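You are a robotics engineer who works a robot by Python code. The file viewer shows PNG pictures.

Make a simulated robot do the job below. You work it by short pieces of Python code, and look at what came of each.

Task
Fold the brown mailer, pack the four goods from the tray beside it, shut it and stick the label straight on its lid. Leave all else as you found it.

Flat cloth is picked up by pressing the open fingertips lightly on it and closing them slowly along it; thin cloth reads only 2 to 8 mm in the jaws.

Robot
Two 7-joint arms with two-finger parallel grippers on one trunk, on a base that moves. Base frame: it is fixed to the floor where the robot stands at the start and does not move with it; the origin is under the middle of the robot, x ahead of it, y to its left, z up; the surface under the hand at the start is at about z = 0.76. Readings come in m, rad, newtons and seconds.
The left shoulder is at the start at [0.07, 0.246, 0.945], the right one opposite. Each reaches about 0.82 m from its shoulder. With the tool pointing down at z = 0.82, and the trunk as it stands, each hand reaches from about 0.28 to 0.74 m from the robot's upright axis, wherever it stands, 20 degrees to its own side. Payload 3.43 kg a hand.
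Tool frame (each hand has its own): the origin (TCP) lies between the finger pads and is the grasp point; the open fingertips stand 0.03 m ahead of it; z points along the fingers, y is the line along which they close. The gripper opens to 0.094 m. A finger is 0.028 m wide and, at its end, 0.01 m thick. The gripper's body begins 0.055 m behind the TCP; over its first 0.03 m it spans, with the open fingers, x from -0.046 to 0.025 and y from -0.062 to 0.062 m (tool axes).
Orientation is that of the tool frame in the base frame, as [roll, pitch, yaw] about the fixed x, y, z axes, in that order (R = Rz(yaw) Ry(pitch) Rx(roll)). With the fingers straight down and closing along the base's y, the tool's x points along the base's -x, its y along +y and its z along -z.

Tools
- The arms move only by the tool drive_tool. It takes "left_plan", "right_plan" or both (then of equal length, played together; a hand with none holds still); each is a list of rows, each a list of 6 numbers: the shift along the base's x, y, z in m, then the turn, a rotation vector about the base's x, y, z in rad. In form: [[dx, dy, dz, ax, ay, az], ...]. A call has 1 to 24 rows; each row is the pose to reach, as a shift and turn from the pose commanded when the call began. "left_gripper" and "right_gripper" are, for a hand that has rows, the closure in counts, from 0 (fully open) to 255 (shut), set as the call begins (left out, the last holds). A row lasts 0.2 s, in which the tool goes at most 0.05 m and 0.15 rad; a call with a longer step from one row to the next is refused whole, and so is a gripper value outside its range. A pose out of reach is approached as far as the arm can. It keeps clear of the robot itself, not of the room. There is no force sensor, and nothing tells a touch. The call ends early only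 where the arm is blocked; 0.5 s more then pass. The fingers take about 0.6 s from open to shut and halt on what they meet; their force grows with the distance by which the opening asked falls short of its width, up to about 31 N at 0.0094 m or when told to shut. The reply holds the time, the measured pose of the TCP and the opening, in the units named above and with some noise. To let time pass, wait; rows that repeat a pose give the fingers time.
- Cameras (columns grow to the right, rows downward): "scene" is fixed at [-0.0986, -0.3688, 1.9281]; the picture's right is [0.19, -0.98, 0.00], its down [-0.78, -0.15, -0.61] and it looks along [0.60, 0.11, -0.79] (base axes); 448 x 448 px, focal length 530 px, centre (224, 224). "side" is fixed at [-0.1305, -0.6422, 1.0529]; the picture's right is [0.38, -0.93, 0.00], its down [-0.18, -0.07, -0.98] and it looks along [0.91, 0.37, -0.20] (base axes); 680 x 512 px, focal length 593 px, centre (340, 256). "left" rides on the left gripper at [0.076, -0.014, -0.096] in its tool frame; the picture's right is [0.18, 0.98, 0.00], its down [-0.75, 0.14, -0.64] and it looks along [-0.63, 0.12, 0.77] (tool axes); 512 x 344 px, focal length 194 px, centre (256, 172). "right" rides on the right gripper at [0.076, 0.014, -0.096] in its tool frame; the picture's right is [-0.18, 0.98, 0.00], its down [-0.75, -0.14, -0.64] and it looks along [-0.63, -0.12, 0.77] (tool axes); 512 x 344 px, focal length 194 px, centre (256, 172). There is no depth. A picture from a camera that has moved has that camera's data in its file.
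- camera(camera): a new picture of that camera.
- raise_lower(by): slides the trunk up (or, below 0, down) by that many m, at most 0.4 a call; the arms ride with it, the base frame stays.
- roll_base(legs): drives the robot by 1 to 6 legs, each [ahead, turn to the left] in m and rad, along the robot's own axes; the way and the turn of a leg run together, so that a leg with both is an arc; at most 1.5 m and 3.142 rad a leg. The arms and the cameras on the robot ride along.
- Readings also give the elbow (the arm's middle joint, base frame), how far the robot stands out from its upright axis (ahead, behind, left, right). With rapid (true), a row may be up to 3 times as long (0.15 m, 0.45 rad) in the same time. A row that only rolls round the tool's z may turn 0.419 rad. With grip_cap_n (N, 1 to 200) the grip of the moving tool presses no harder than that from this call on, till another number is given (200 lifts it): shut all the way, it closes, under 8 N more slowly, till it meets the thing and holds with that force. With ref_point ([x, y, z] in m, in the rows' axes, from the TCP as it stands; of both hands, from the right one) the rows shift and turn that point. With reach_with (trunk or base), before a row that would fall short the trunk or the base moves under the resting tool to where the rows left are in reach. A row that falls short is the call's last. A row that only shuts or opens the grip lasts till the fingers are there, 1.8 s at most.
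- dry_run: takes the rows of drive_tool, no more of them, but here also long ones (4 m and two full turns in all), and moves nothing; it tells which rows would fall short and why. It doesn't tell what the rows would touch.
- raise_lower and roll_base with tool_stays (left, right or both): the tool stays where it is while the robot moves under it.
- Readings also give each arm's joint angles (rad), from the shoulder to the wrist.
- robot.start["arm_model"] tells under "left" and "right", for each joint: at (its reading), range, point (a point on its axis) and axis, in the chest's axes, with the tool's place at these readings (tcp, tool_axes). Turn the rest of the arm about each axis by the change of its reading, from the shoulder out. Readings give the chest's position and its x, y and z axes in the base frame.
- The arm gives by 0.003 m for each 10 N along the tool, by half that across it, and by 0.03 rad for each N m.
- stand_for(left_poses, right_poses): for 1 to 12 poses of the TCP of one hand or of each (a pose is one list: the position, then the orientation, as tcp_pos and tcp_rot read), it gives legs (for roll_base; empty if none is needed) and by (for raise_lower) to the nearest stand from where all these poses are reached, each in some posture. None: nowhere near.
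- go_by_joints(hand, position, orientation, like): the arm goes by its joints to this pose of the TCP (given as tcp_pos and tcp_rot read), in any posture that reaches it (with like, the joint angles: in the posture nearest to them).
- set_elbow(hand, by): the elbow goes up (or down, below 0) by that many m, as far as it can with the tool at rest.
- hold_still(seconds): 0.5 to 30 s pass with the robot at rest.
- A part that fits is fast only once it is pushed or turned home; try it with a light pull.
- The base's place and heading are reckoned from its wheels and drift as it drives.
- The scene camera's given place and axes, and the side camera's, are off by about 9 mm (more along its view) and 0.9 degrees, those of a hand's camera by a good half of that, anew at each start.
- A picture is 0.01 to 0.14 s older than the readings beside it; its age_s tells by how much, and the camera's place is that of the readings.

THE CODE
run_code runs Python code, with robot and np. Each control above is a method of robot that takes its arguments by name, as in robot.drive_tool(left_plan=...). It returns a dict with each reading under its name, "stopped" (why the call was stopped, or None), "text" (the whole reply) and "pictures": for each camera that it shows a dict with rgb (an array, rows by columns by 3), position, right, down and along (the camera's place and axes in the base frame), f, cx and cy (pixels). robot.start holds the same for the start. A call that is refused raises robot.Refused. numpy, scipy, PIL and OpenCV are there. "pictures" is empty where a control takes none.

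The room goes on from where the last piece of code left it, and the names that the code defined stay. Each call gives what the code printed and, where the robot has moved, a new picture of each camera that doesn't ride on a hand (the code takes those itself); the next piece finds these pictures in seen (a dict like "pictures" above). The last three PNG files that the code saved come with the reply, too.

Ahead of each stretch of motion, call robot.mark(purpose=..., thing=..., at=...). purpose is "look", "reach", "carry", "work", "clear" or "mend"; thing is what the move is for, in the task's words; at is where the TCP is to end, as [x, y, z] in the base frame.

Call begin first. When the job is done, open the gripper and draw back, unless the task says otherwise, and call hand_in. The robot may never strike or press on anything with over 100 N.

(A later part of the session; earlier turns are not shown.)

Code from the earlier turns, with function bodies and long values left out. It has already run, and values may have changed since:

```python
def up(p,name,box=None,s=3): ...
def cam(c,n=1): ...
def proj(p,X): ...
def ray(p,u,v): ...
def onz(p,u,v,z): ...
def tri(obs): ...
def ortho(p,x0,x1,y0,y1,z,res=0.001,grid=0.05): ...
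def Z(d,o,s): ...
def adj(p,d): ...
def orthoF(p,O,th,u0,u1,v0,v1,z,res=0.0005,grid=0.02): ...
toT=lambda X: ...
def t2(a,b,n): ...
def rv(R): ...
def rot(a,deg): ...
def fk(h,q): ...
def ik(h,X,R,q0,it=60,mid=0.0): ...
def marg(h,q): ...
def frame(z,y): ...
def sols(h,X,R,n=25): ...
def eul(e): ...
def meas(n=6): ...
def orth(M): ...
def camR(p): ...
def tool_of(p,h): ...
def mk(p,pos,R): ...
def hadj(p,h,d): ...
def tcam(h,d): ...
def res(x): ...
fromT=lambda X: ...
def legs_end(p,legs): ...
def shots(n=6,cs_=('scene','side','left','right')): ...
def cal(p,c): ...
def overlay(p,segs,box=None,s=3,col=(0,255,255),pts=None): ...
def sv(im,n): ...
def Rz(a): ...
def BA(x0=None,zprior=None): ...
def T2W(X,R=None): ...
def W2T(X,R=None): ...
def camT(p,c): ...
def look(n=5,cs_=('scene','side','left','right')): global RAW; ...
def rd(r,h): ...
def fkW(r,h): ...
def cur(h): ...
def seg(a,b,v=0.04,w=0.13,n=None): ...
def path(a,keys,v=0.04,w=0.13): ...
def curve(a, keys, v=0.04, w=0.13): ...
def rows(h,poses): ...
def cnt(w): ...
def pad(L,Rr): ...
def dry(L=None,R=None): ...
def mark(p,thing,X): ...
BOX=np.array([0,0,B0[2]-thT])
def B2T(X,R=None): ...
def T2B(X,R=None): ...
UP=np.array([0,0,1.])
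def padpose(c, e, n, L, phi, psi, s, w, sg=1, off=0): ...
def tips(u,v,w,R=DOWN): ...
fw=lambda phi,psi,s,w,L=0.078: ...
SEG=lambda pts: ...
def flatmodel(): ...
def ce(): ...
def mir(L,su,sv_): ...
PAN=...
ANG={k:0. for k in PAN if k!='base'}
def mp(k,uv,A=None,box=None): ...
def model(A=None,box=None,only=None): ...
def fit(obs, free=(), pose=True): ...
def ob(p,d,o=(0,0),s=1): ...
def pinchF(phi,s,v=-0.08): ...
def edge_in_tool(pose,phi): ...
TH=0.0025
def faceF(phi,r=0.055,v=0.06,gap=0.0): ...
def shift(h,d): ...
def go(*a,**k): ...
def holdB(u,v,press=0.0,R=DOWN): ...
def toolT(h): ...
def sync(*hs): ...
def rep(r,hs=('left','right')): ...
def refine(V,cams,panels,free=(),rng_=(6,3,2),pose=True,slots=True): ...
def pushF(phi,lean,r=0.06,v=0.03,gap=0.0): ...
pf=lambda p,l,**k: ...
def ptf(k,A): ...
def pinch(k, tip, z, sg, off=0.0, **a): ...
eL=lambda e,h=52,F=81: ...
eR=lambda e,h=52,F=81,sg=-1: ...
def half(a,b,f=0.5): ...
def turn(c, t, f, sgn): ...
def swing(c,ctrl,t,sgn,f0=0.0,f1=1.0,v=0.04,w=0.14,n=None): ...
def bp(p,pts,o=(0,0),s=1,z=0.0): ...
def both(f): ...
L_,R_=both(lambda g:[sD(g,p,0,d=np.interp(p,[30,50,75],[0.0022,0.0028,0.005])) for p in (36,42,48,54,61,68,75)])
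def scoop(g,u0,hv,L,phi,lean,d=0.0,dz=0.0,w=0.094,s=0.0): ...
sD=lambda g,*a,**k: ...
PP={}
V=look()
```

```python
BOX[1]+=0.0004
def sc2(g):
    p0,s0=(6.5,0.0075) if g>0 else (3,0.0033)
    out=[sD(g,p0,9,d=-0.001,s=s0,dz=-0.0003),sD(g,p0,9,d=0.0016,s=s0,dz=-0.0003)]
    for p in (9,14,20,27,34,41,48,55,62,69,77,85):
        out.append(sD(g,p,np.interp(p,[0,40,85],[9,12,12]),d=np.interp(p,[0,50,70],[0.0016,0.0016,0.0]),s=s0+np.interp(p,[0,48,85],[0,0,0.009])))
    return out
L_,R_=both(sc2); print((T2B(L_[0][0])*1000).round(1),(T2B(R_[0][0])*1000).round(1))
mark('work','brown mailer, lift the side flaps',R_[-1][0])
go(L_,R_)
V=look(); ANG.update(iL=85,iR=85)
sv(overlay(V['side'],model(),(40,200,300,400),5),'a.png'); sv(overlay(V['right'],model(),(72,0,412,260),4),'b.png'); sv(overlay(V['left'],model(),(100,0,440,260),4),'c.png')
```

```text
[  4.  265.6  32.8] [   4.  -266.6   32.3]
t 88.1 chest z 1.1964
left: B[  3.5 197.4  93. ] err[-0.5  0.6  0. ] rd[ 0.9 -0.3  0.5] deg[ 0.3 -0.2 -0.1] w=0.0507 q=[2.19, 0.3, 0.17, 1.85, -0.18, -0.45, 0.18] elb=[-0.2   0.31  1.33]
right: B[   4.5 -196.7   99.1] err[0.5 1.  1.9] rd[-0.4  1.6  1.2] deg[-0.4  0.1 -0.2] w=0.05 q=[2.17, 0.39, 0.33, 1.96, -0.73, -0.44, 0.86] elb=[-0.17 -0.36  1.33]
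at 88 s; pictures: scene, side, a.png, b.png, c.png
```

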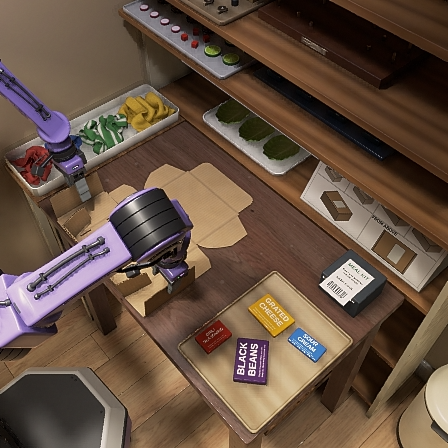

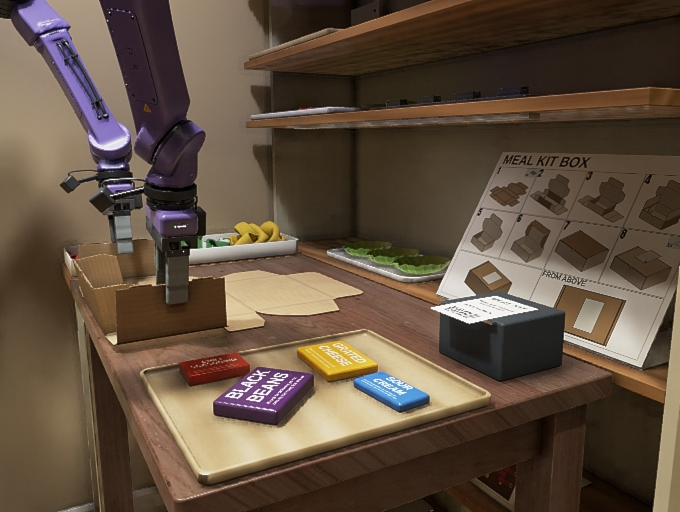

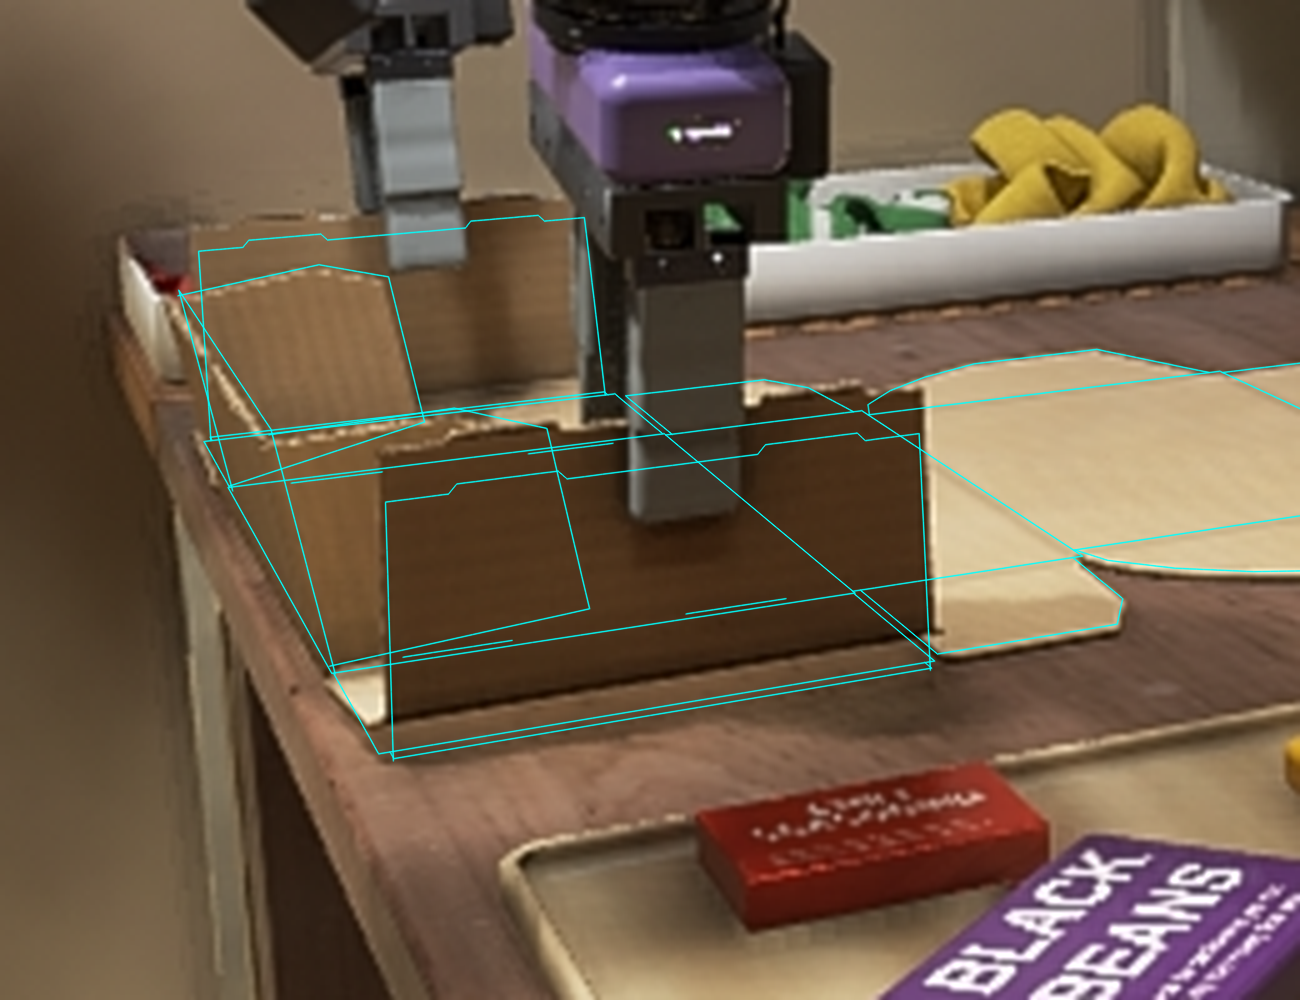

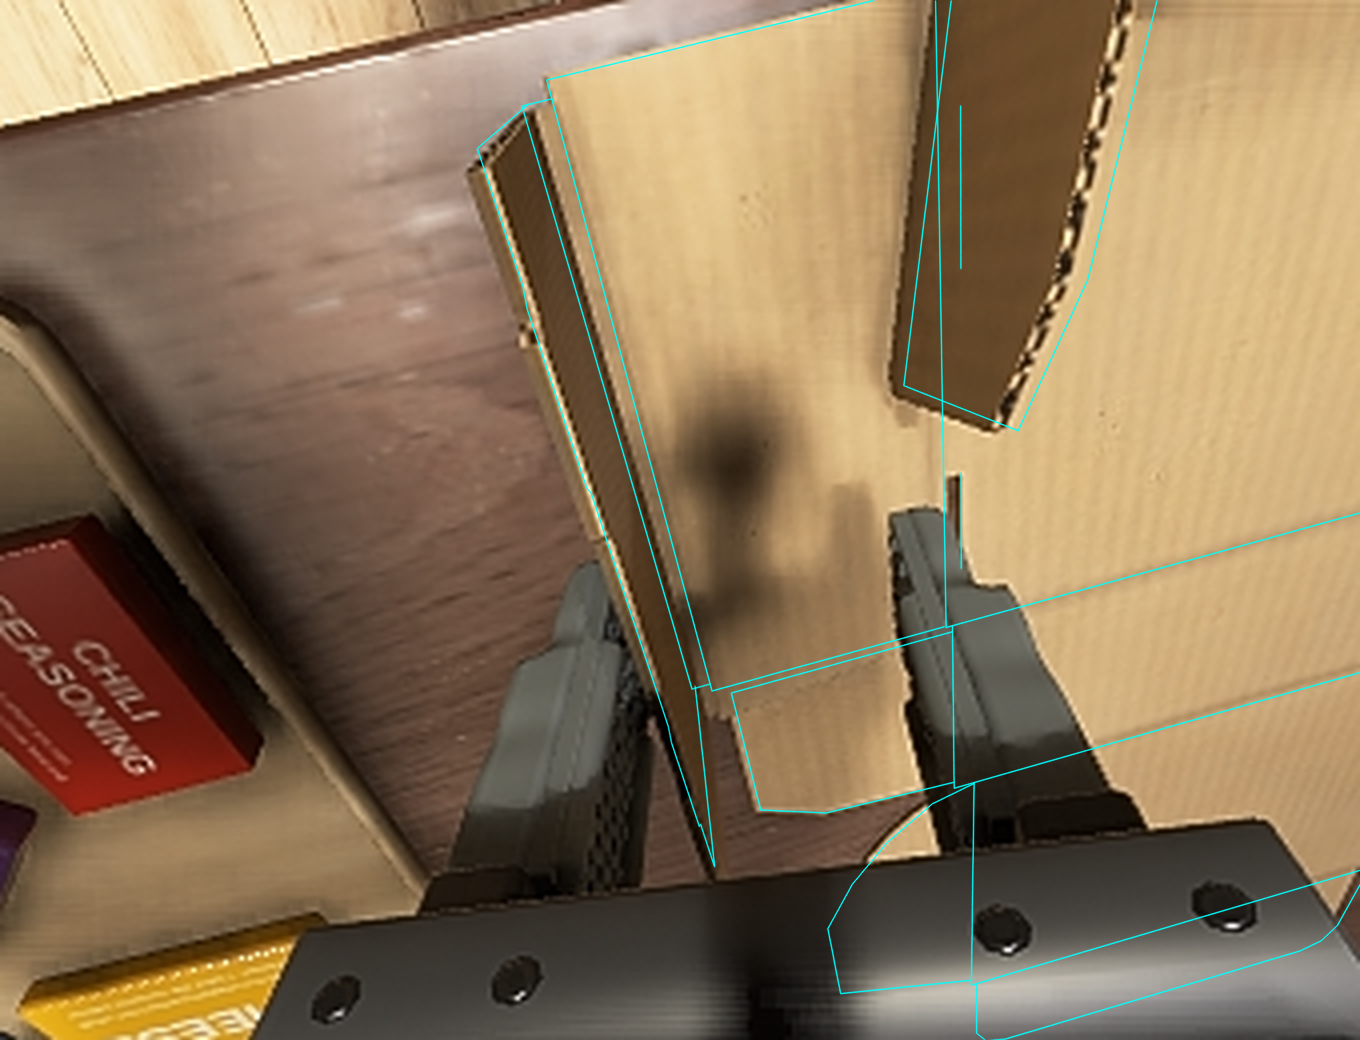

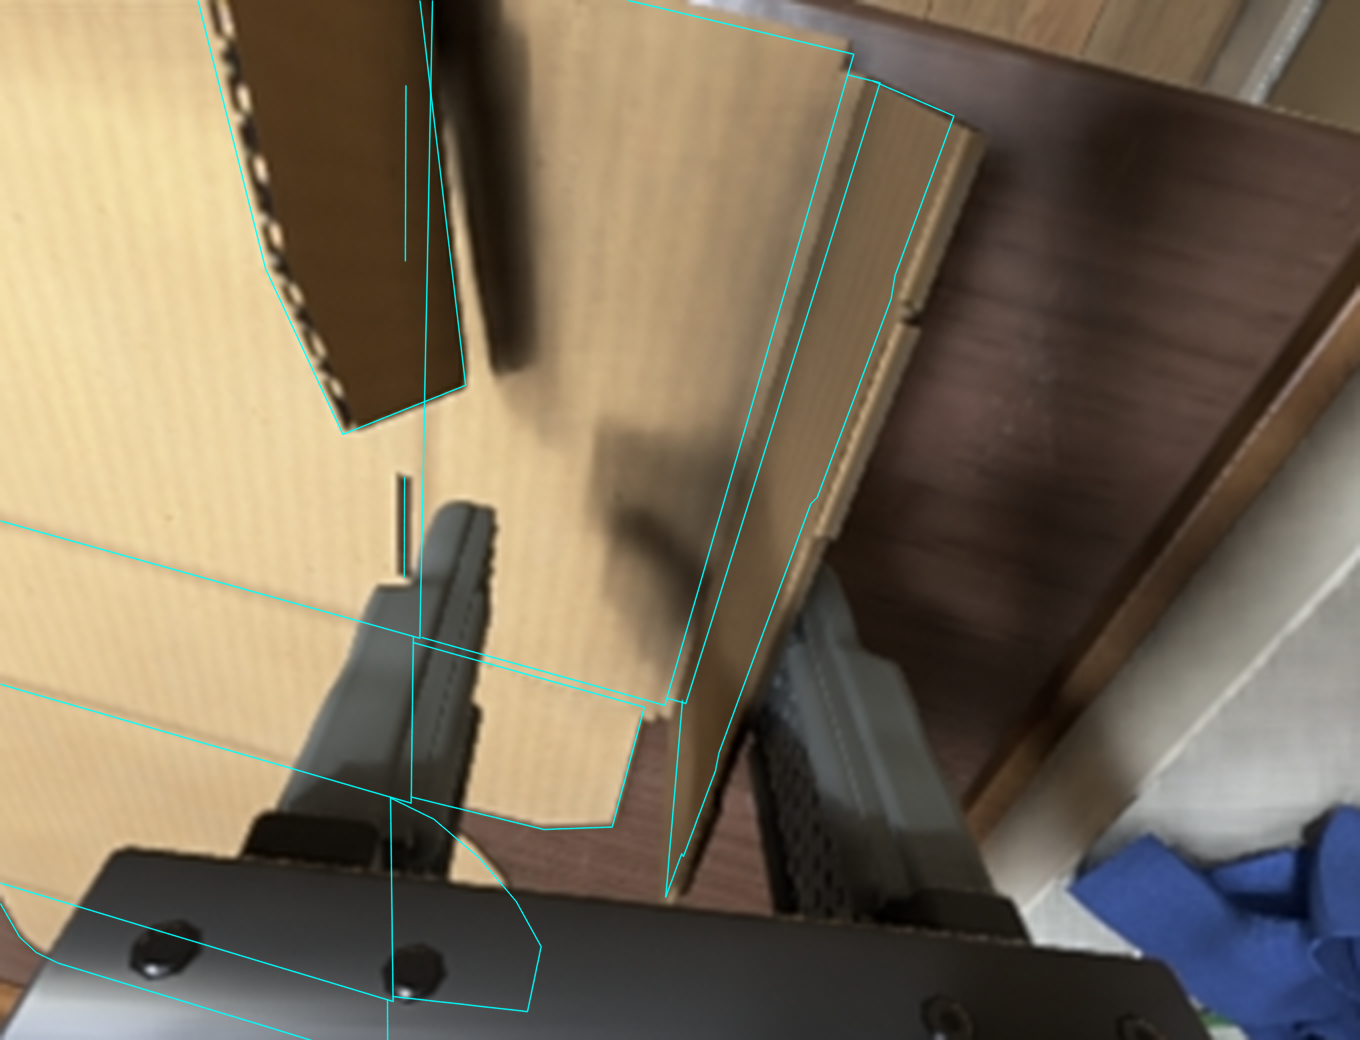

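```python
sB=lambda g,*a,w=0.094,**k:scoop(g,0.113,0.1222,0.0768,*a,w=w,**k)
PP={}
for h,g in(('left',1),('right',-1)):
    back=[sD(g,p,12,s=s_,d=d_) for p,s_,d_ in((72,0.02,0),(58,0.018,-0.001),(46,0.015,-0.003),(38,0.012,-0.01))]
    c=back[-1]; t=sB(g,0,1.6,d=-0.005,dz=0.006)
    PP[h]=(back,curve(c,[(c[0]+[0,0.008*g,0.05],c[1]),(t[0]+[0,0.01*g,0.11],t[1]),(t[0]+[0,0,0.06],t[1]),t],v=0.03))
    print(h,[(T2B(p[0])*1000).round().tolist() for p in PP[h][0]+PP[h][1]])
if 'every' in dry(sum(PP['left'],[]),sum(PP['right'],[])):
    mark('clear','brown mailer, side flaps',PP['right'][0][-1][0]); go(PP['left'][0],PP['right'][0],quiet=True)
    mark('reach','brown mailer, back ears',PP['right'][1][-1][0]); go(PP['left'][1],PP['right'][1],lw=0.094,rw=0.094)
    V=look(); ANG.update(iL=33,iR=33)
    sv(overlay(V['left'],model(),(200,0,500,220),5),'a.png'); sv(overlay(V['right'],model(),(12,0,312,220),5),'b.png'); sv(overlay(V['side'],model(),(40,200,300,400),5),'c.png')
```

```text
left [[4.0, 213.0, 86.0], [4.0, 230.0, 81.0], [4.0, 245.0, 75.0], [4.0, 258.0, 74.0], [14.0, 252.0, 98.0], [33.0, 237.0, 111.0], [54.0, 219.0, 118.0], [74.0, 199.0, 117.0], [93.0, 181.0, 109.0], [107.0, 166.0, 90.0], [112.0, 159.0, 64.0], [113.0, 158.0, 36.0]]
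right [[4.0, -213.0, 86.0], [4.0, -230.0, 81.0], [4.0, -245.0, 75.0], [4.0, -258.0, 74.0], [14.0, -252.0, 98.0], [33.0, -237.0, 111.0], [54.0, -219.0, 118.0], [74.0, -199.0, 117.0], [93.0, -181.0, 109.0], [107.0, -166.0, 90.0], [112.0, -159.0, 64.0], [113.0, -158.0, 36.0]]
12 rows: every row is in reach
t 91.5 chest z 1.1938
left: B[113.9 156.3  35. ] err[ 0.9 -1.6 -0.6] rd[ 2.7 -2.1 -0.7] deg[-0.2  0.1 -0. ] w=0.094 q=[1.83, -0.02, 0.19, 1.22, -0.06, -0.74, 0.4] elb=[-0.15  0.22  1.24]
right: B[ 112.  -155.7   35.9] err[-1.   2.2  0.3] rd[0.3 1.3 1.1] deg[-0.1 -0.  -0.3] w=0.0941 q=[1.8, 0.12, 0.45, 1.31, -0.56, -0.78, 0.9] elb=[-0.13 -0.27  1.23]
at 91 s; pictures: scene, side, a.png, b.png, c.png
```

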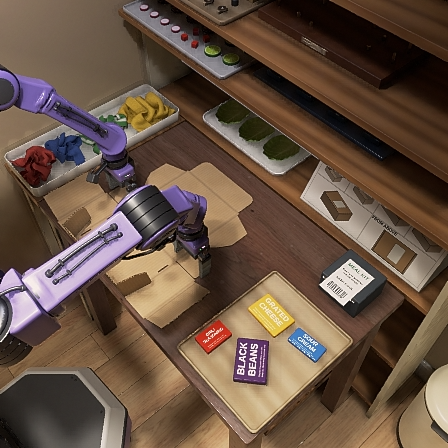

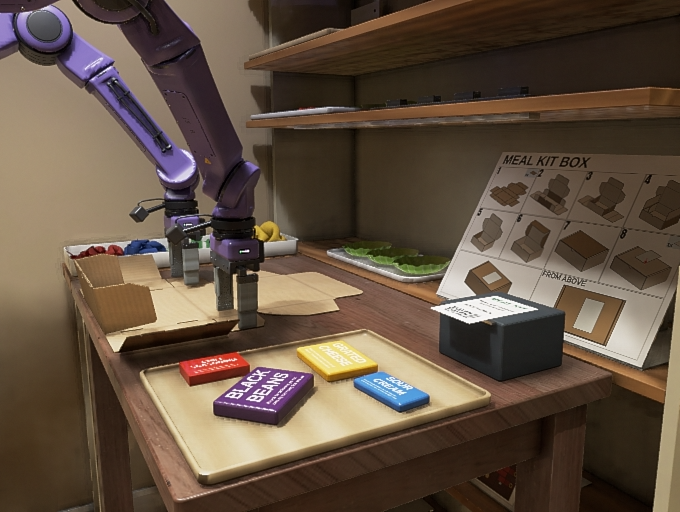

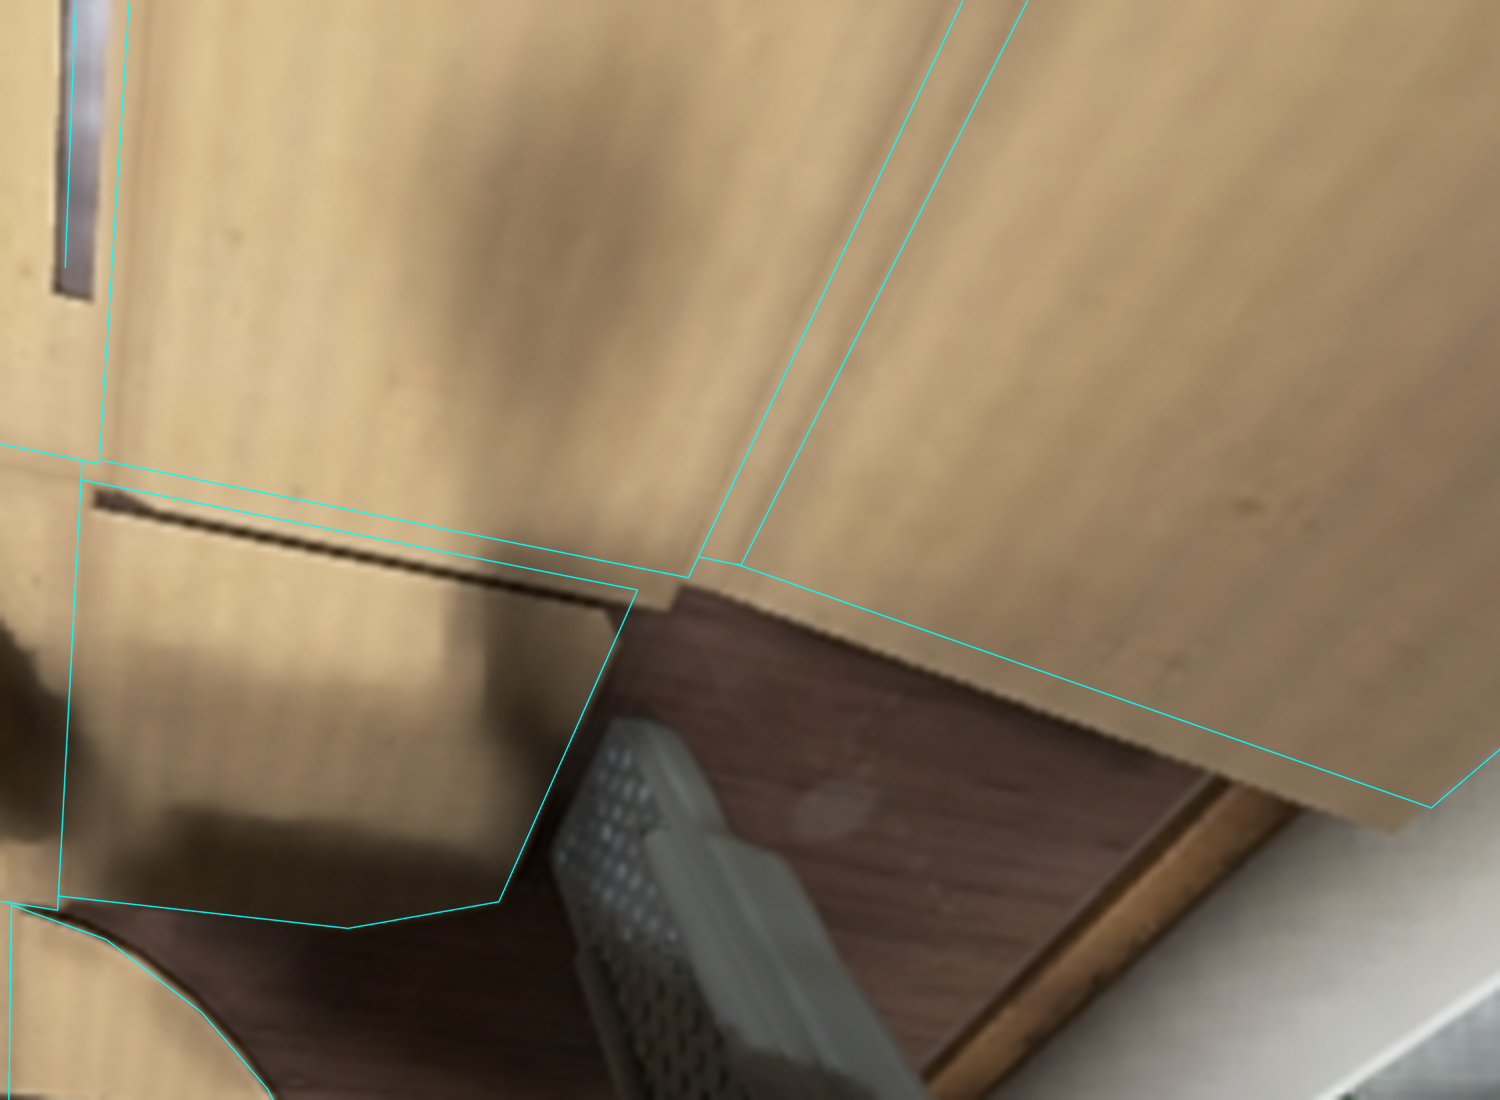

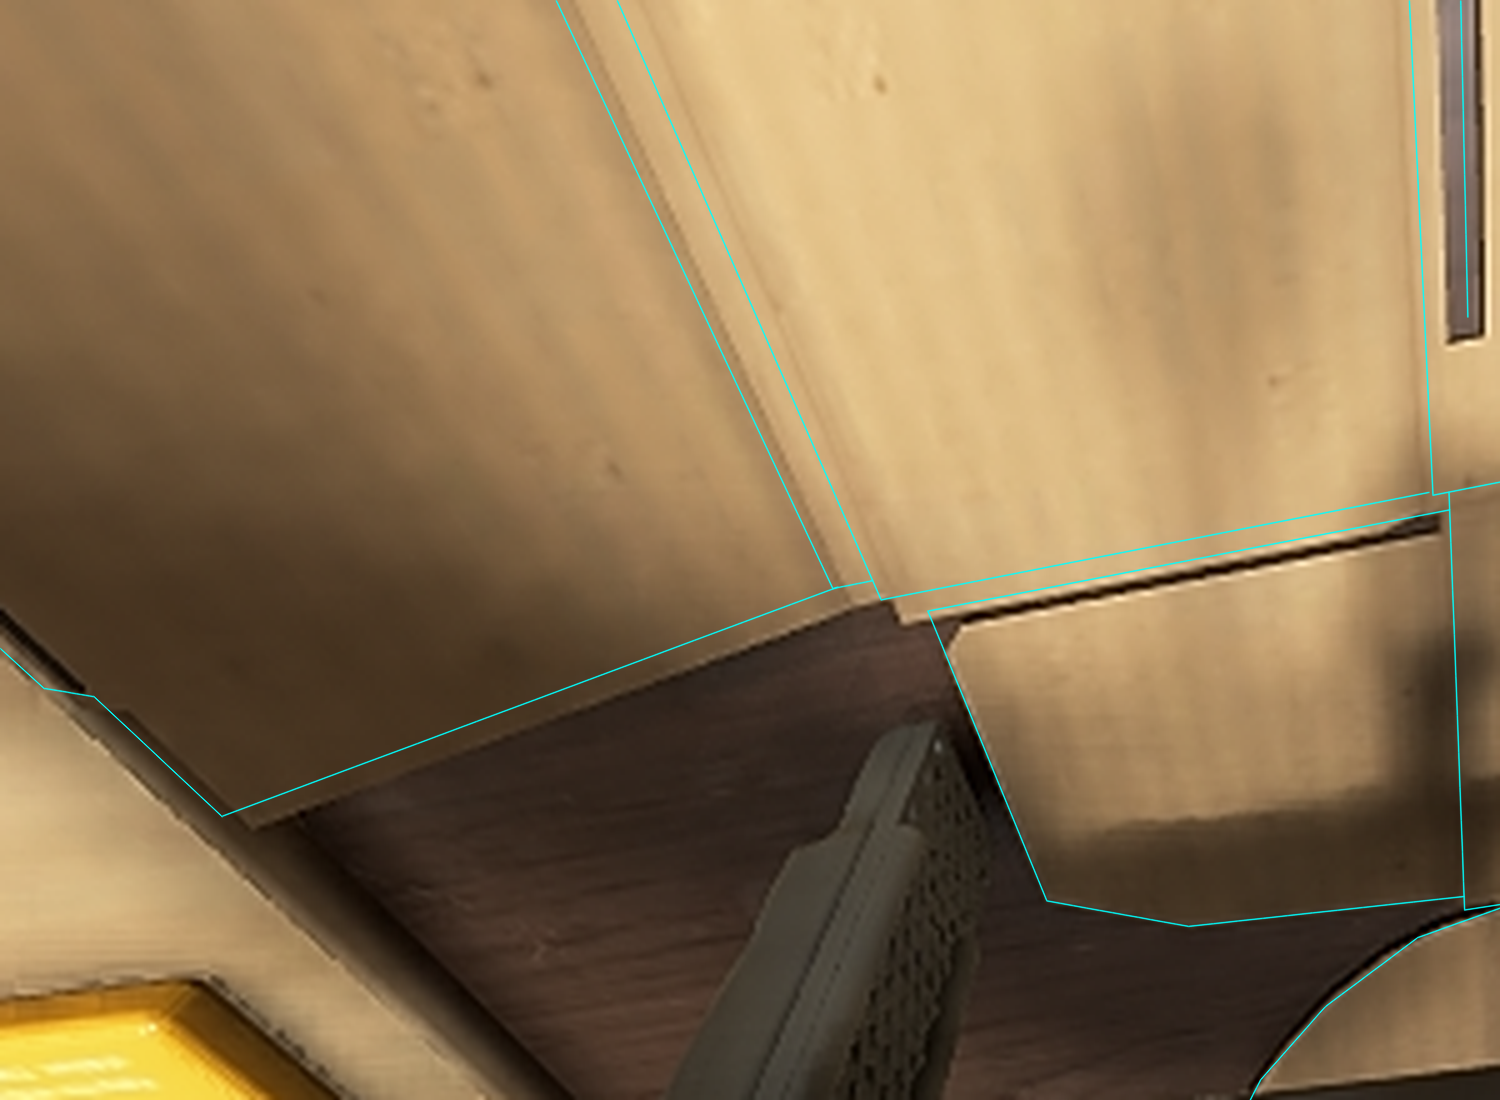

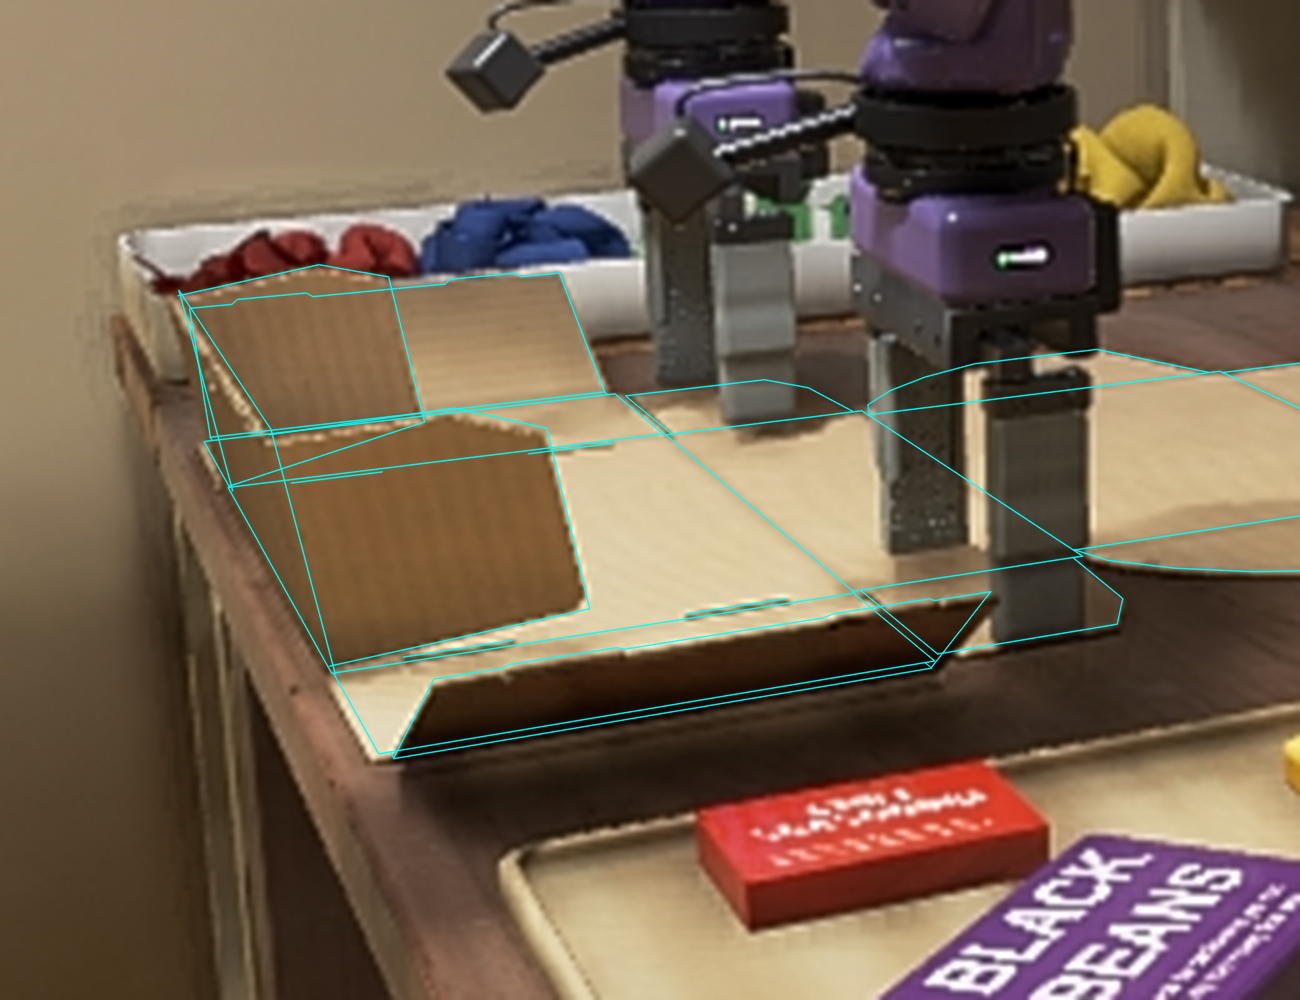

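```python
BOX[0]+=0.0015; BOX[1]+=0.0003; ANG.update(iL=30,iR=30)
for n,g in(('L',1),('R',-1)): PAN['o'+n]=('base',(0,124.5*g),(0,g),mir([(-82.3,124.5),(-82.3,204),(82.3,204),(82.3,124.5)],1,g))
sB=lambda g,*a,w=0.094,**k:scoop(g,0.113,0.1222,0.0765,*a,w=w,**k)
L_,R_=both(lambda g:[sB(g,0,1.6,d=-0.004,dz=0.001),sB(g,0,1.6,d=-0.003,dz=-0.0022),sB(g,0,1.6,d=-0.0005,dz=-0.0022),sB(g,0,1.6,d=0.002,dz=-0.002),sB(g,0,1.6,d=0.002,dz=-0.002),
   sB(g,2,-0.8,d=0.002,dz=-0.001),sB(g,4,-2.4,d=0.002),sB(g,7,-4.4,d=0.002),sB(g,12,-5,d=0.002),sB(g,18,-5,d=0.002),sB(g,24,-6,d=0.0021),sB(g,30,-7,d=0.0022)])
mark('work','brown mailer, lift the back ears',R_[-1][0])
go(L_,R_)
V=look(cs_=('side',)); up(V['side'],'c.png',(100,200,340,380),5)
L_,R_=both(lambda g:path(sB(g,30,-7,d=0.0022),[sB(g,22,-3,d=0.0005),sB(g,14,2,d=-0.008),sB(g,0,12,d=-0.006,dz=0.0025,w=0.05)],v=0.02))
go(L_,R_,quiet=True); go([L_[-1]],[R_[-1]],lw=0.05,rw=0.05)
V=look(); ANG.update(eKL=10,eKR=10)
sv(overlay(V['left'],model(),(200,0,500,220),5),'a.png'); sv(overlay(V['right'],model(),(12,0,312,220),5),'b.png')
```

```text
t 94.4 chest z 1.1938
left: B[114.3 139.   62.1] err[1.3 2.2 2.5] rd[1.2 1.9 2. ] deg[ 0.4  0.1 -0.2] w=0.094 q=[1.9, -0.19, 0.11, 1.23, -0.05, -0.82, 0.57] elb=[-0.16  0.18  1.26]
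right: B[ 112.5 -138.7   61.6] err[-0.5 -1.9  2. ] rd[-0.6 -2.4  1.9] deg[-0.5 -0.1 -0.4] w=0.0941 q=[1.86, -0.04, 0.41, 1.26, -0.5, -0.93, 1.05] elb=[-0.13 -0.23  1.25]
t 96.9 chest z 1.1932
left: B[112.8 186.   34.8] err[-0.2 -0.6 -0.6] rd[ 2.5 -1.3 -0.7] deg[ 0.   0.  -0.2] w=0.0495 q=[1.8, 0.21, 0.3, 1.21, -0.02, -0.75, 0.18] elb=[-0.16  0.29  1.23]
right: B[ 113.8 -186.4   34.4] err[ 0.8  0.3 -1. ] rd[ 0.9  0.4 -0.4] deg[ 0.   0.  -0.4] w=0.05 q=[1.77, 0.34, 0.53, 1.35, -0.53, -0.7, 0.65] elb=[-0.13 -0.34  1.22]
at 97 s; pictures: scene, side, c.png, a.png, b.png
```

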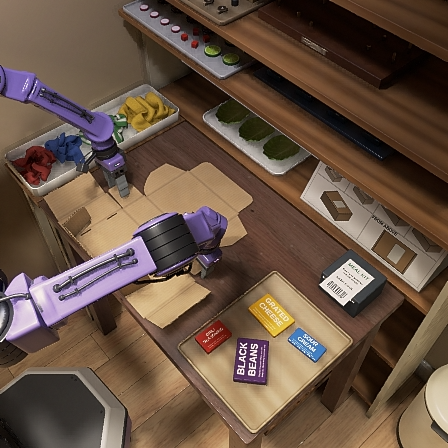

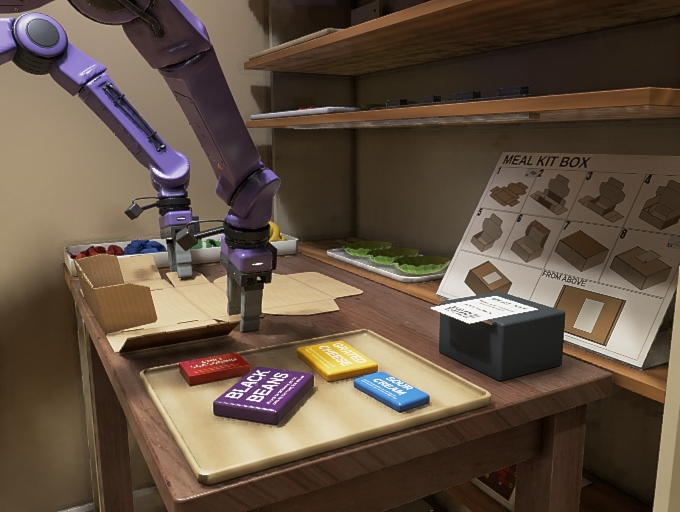

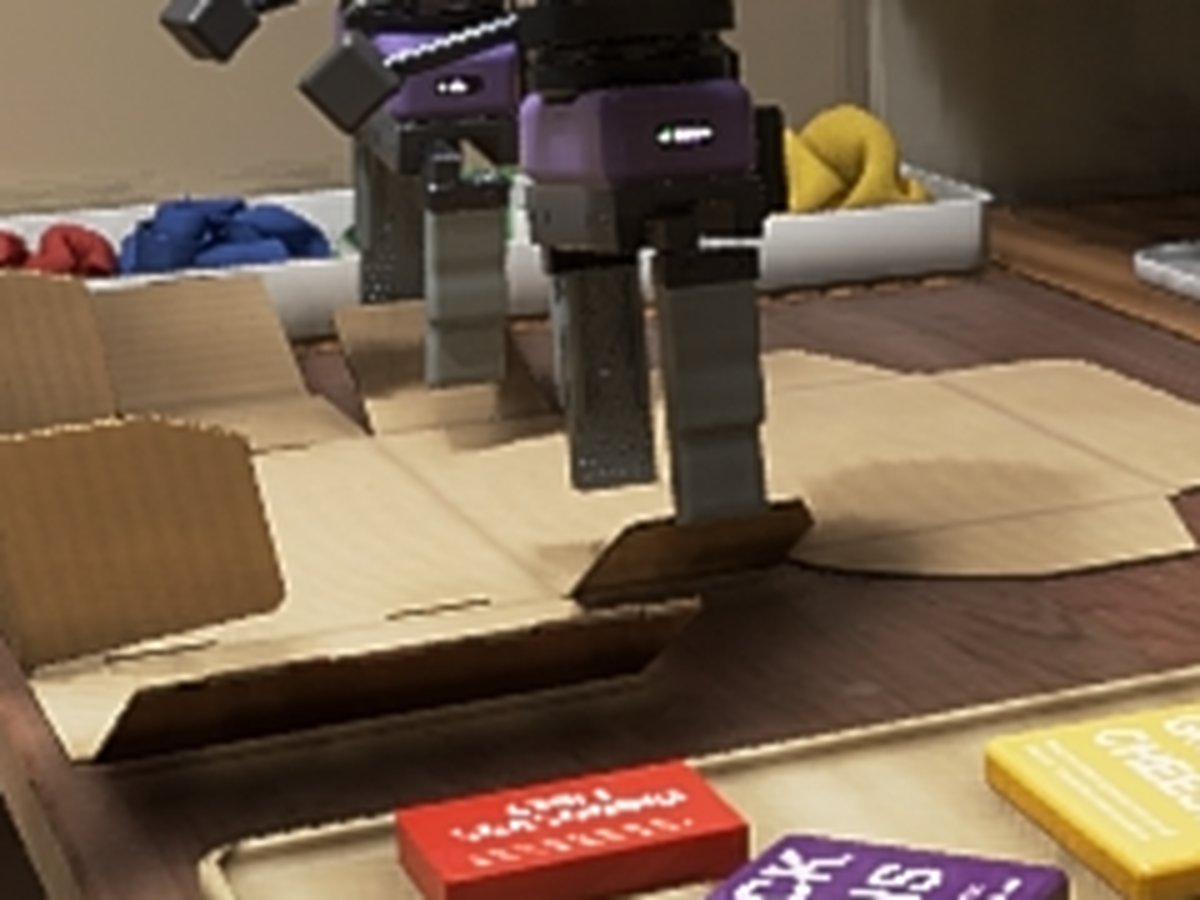

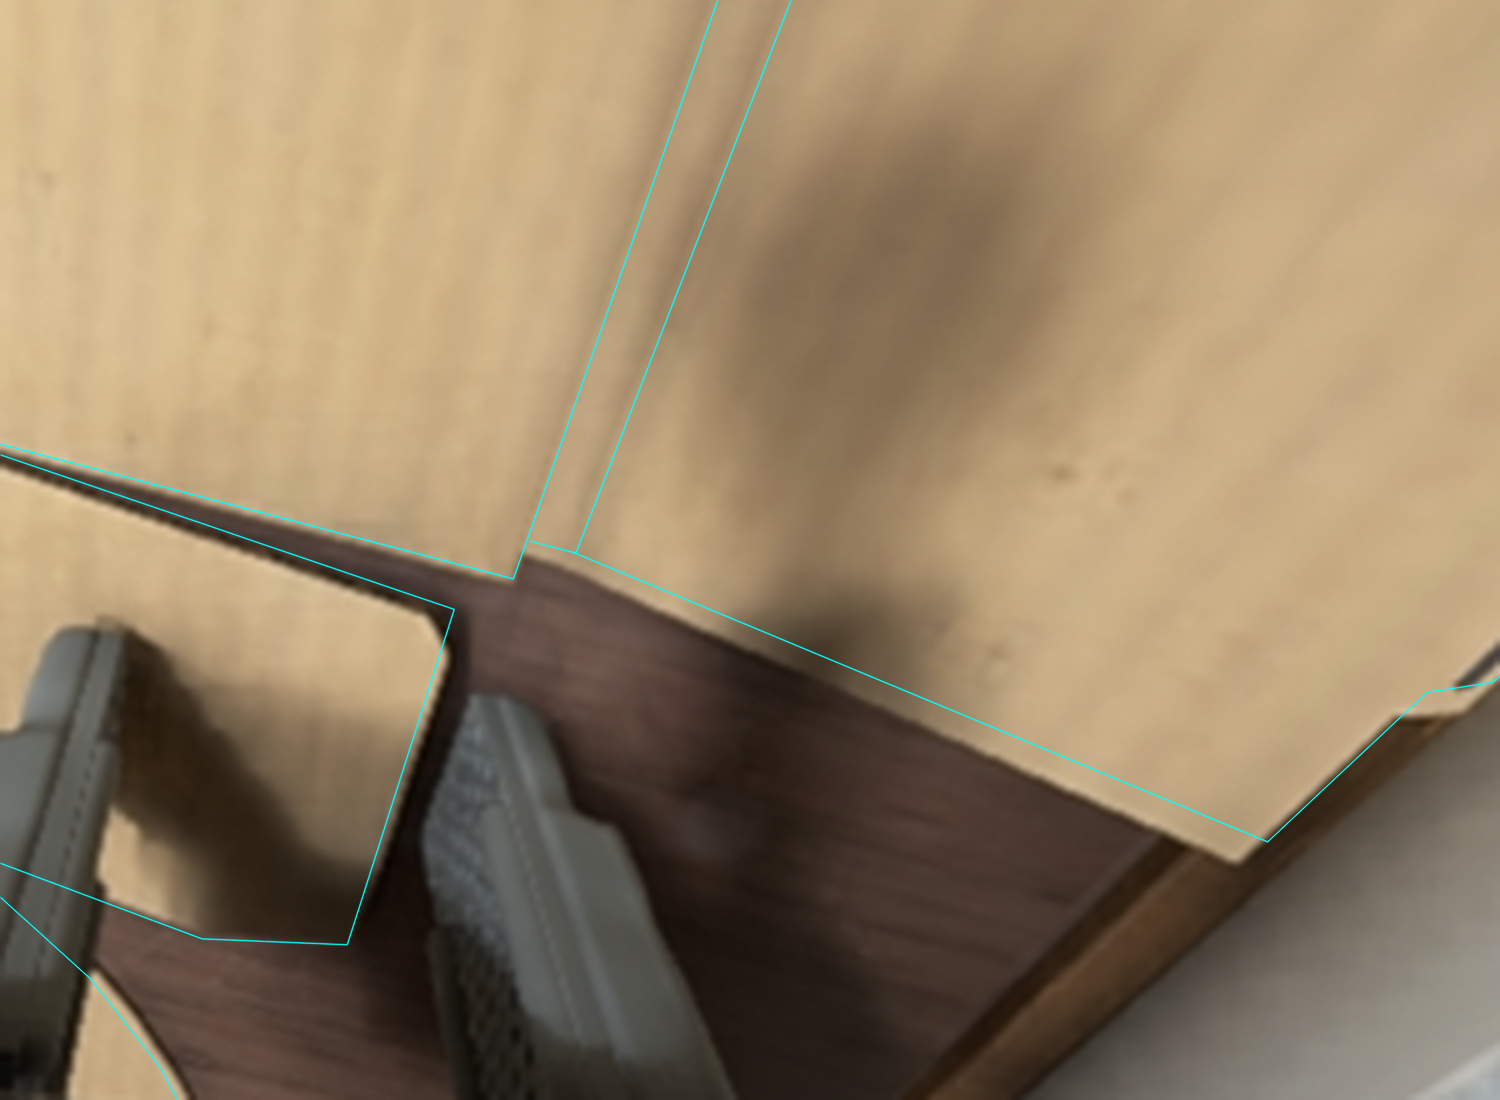

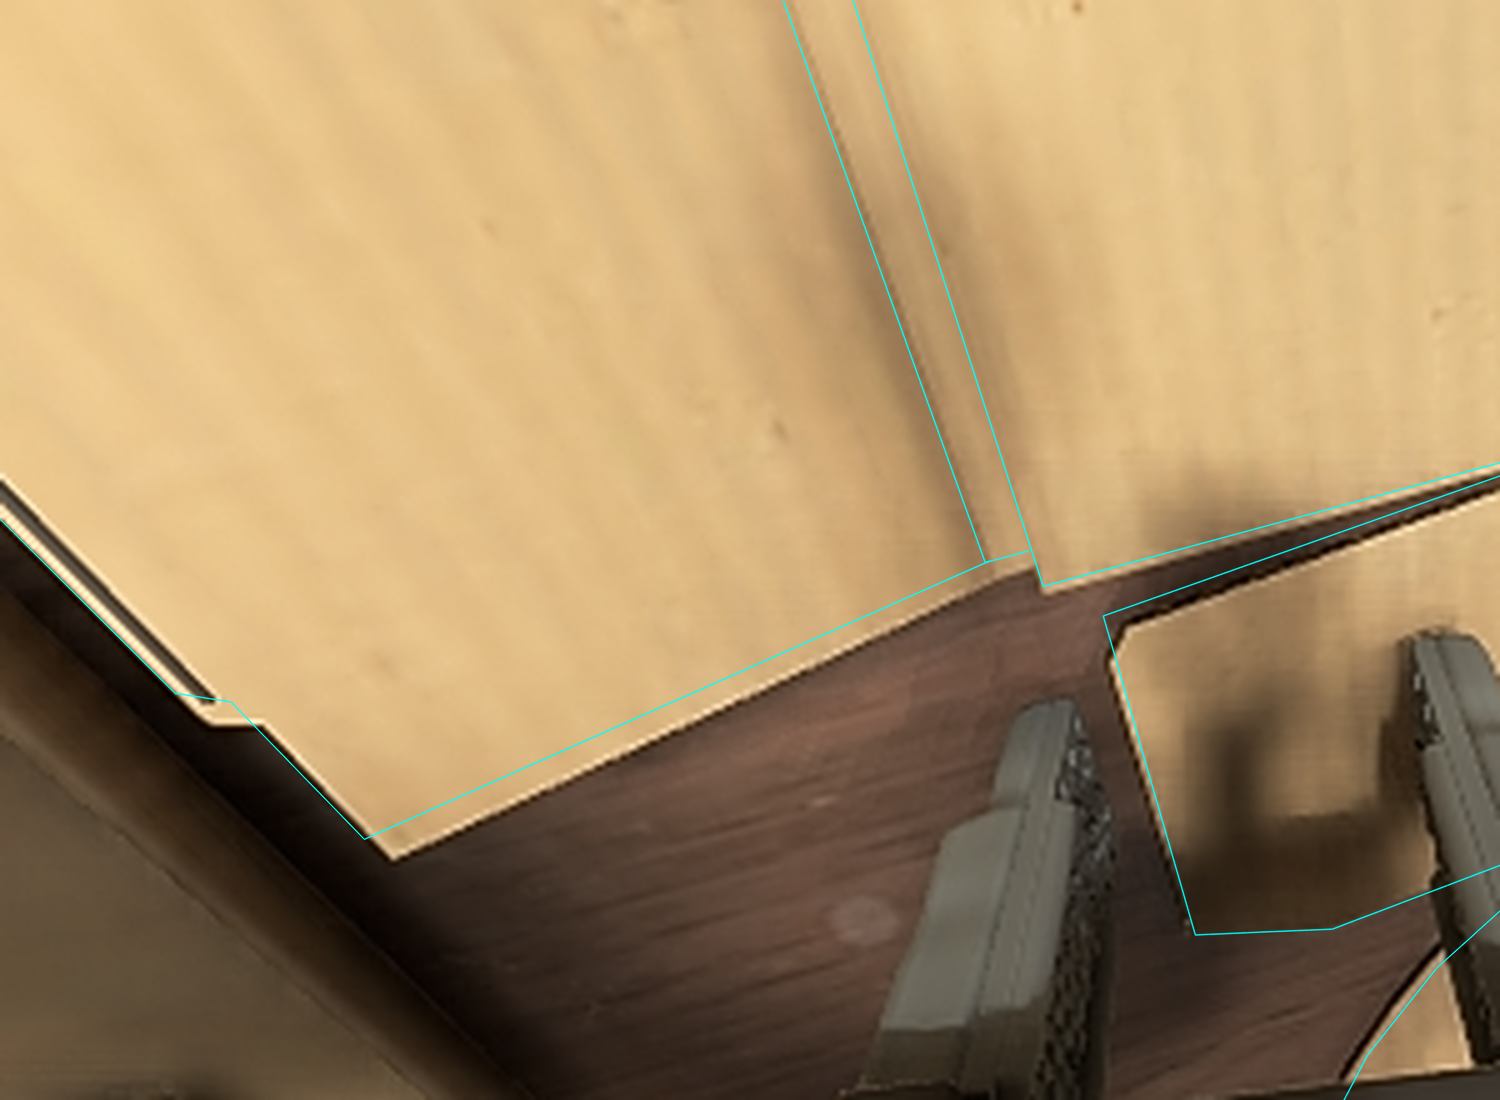

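```python
def pB(g,phi,r=0.059,w=0.036,lean=35): return scoop(g,0.113,0.1222,r,phi,lean,w=w)
def s3(g):
    k=dict(w=0.05,s=0.0115)
    o=[sB(g,10,12,d=-0.001,**k),sB(g,10,12,d=0.0012,**k)]
    for p,l in((15,13),(22,17),(30,22),(38,27),(46,31),(54,34)): o.append(sB(g,p,l,d=0.0012 if p<45 else 0.0005,w=0.05,s=0.0115+(0.002 if p>50 else 0)))
    return o+[pB(g,64,0.061,0.05),pB(g,76,0.06,0.05),pB(g,88,0.059,0.05)]
L_,R_=both(s3)
L2,R2=both(lambda g:[pB(g,p) for p in (96,106,116,126,136,146,156)])
print((T2B(L_[0][0])*1000).round(1),(T2B(L2[-1][0])*1000).round(1))
if 'every' in dry(L_+L2,R_+R2):
    mark('work','brown mailer, fold the back ears',R2[-1][0])
    go(L_,R_)
    V=look(cs_=('side',)); ANG.update(eKL=88,eKR=88); sv(overlay(V['side'],model(),(100,200,340,380),5),'c.png')
```

```text
[113.  178.3  35.1] [113.   71.7  59.4]
18 rows: every row is in reach
t 99.6 chest z 1.1935
left: B[112.5 121.9  96.4] err[-0.5 -0.8 -0.8] rd[ 0.7 -0.1 -0.2] deg[-0.2  0.  -0.1] w=0.05 q=[1.79, 0.43, 0.58, 1.28, 0.12, -0.86, 0.04] elb=[-0.18  0.34  1.23]
right: B[ 112.  -121.6   97.2] err[-1.   1.1 -0. ] rd[-1.6  0.3 -0.1] deg[ 0.   0.  -0.1] w=0.05 q=[1.7, 0.56, 0.84, 1.43, -0.38, -0.71, 0.43] elb=[-0.15 -0.39  1.21]
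at 100 s; pictures: scene, side, c.png
```

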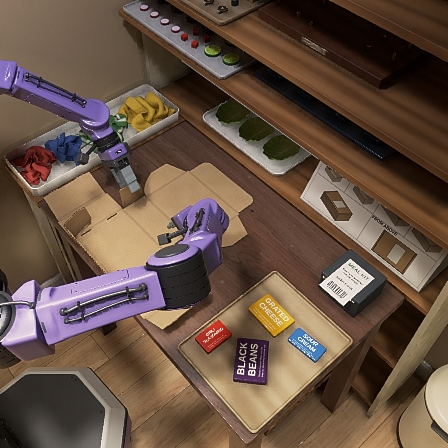

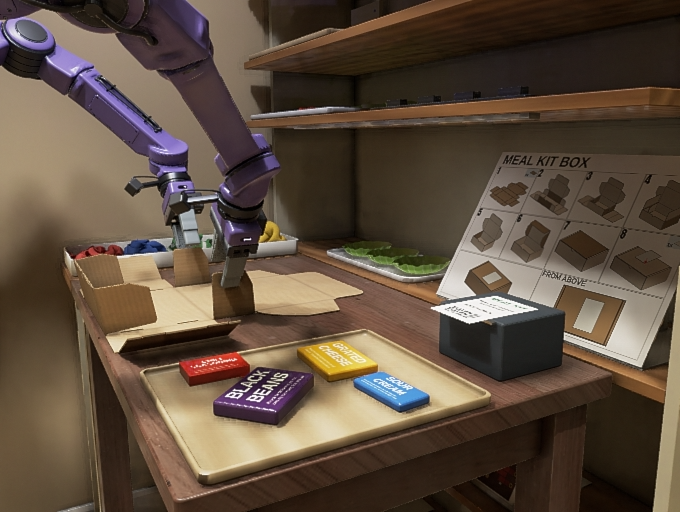

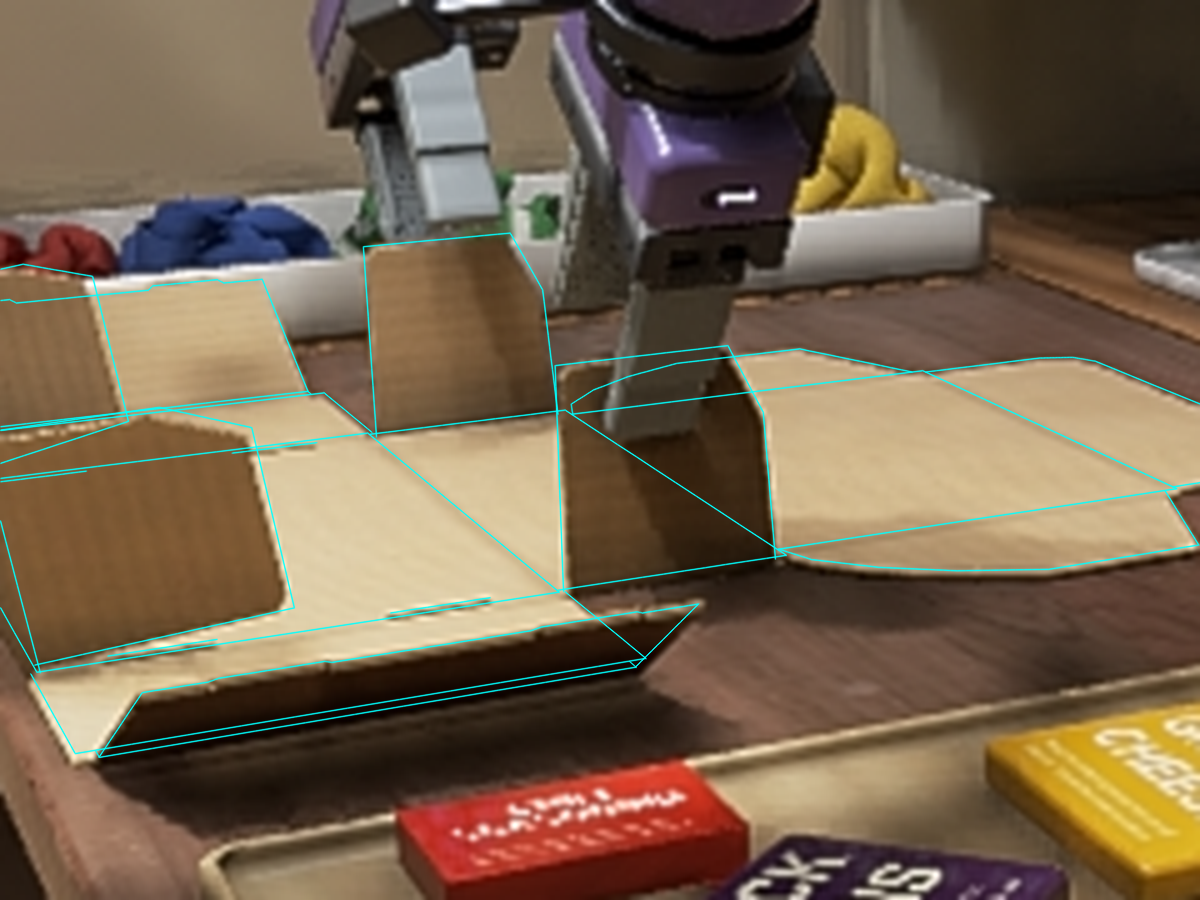

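```python
go(L2,R2,lw=0.036,rw=0.036)
V=look(cs_=('side',)); ANG.update(eKL=157,eKR=157); sv(overlay(V['side'],model(),(100,200,340,380),5),'c.png')
L3,R3=both(lambda g:[pB(g,p,lean=l) for p,l in((144,35),(130,33),(116,28),(102,22),(90,16),(80,11),(70,10))])
mark('clear','brown mailer, back ears',R3[-1][0]); go(L3,R3)
V=look(); ANG.update(eKL=80,eKR=80)
sv(overlay(V['left'],model(),None,2.5),'a.png'); sv(overlay(V['right'],model(),None,2.5),'b.png')
```

```text
t 101.6 chest z 1.1935
left: B[113.3  70.9  59.8] err[ 0.3 -0.9  0.3] rd[ 2.5 -2.6  0.9] deg[-0.2  0.1  0. ] w=0.0357 q=[1.68, 0.3, 0.62, 1.19, 0.12, -0.78, 0.04] elb=[-0.17  0.3   1.2 ]
right: B[113.1 -69.3  60.7] err[0.1 2.4 1.2] rd[0.  2.1 0.2] deg[-0.1  0.2 -0. ] w=0.0359 q=[1.59, 0.39, 0.85, 1.3, -0.37, -0.64, 0.42] elb=[-0.13 -0.34  1.18]
t 103.3 chest z 1.1928
left: B[112.5 131.8  87.3] err[-0.5  0.6  0.1] rd[ 0.9 -0.8 -0.3] deg[ 0.  -0.1  0.1] w=0.0357 q=[1.95, 0.08, 0.29, 1.33, -0.01, -0.76, 0.34] elb=[-0.16  0.25  1.28]
right: B[ 113.1 -128.9   88. ] err[0.1 2.2 0.7] rd[0.4 1.5 0.8] deg[ 0.4 -0.2 -0.3] w=0.0358 q=[1.9, 0.21, 0.53, 1.4, -0.47, -0.76, 0.81] elb=[-0.13 -0.3   1.26]
at 103 s; pictures: scene, side, c.png, a.png, b.png
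```

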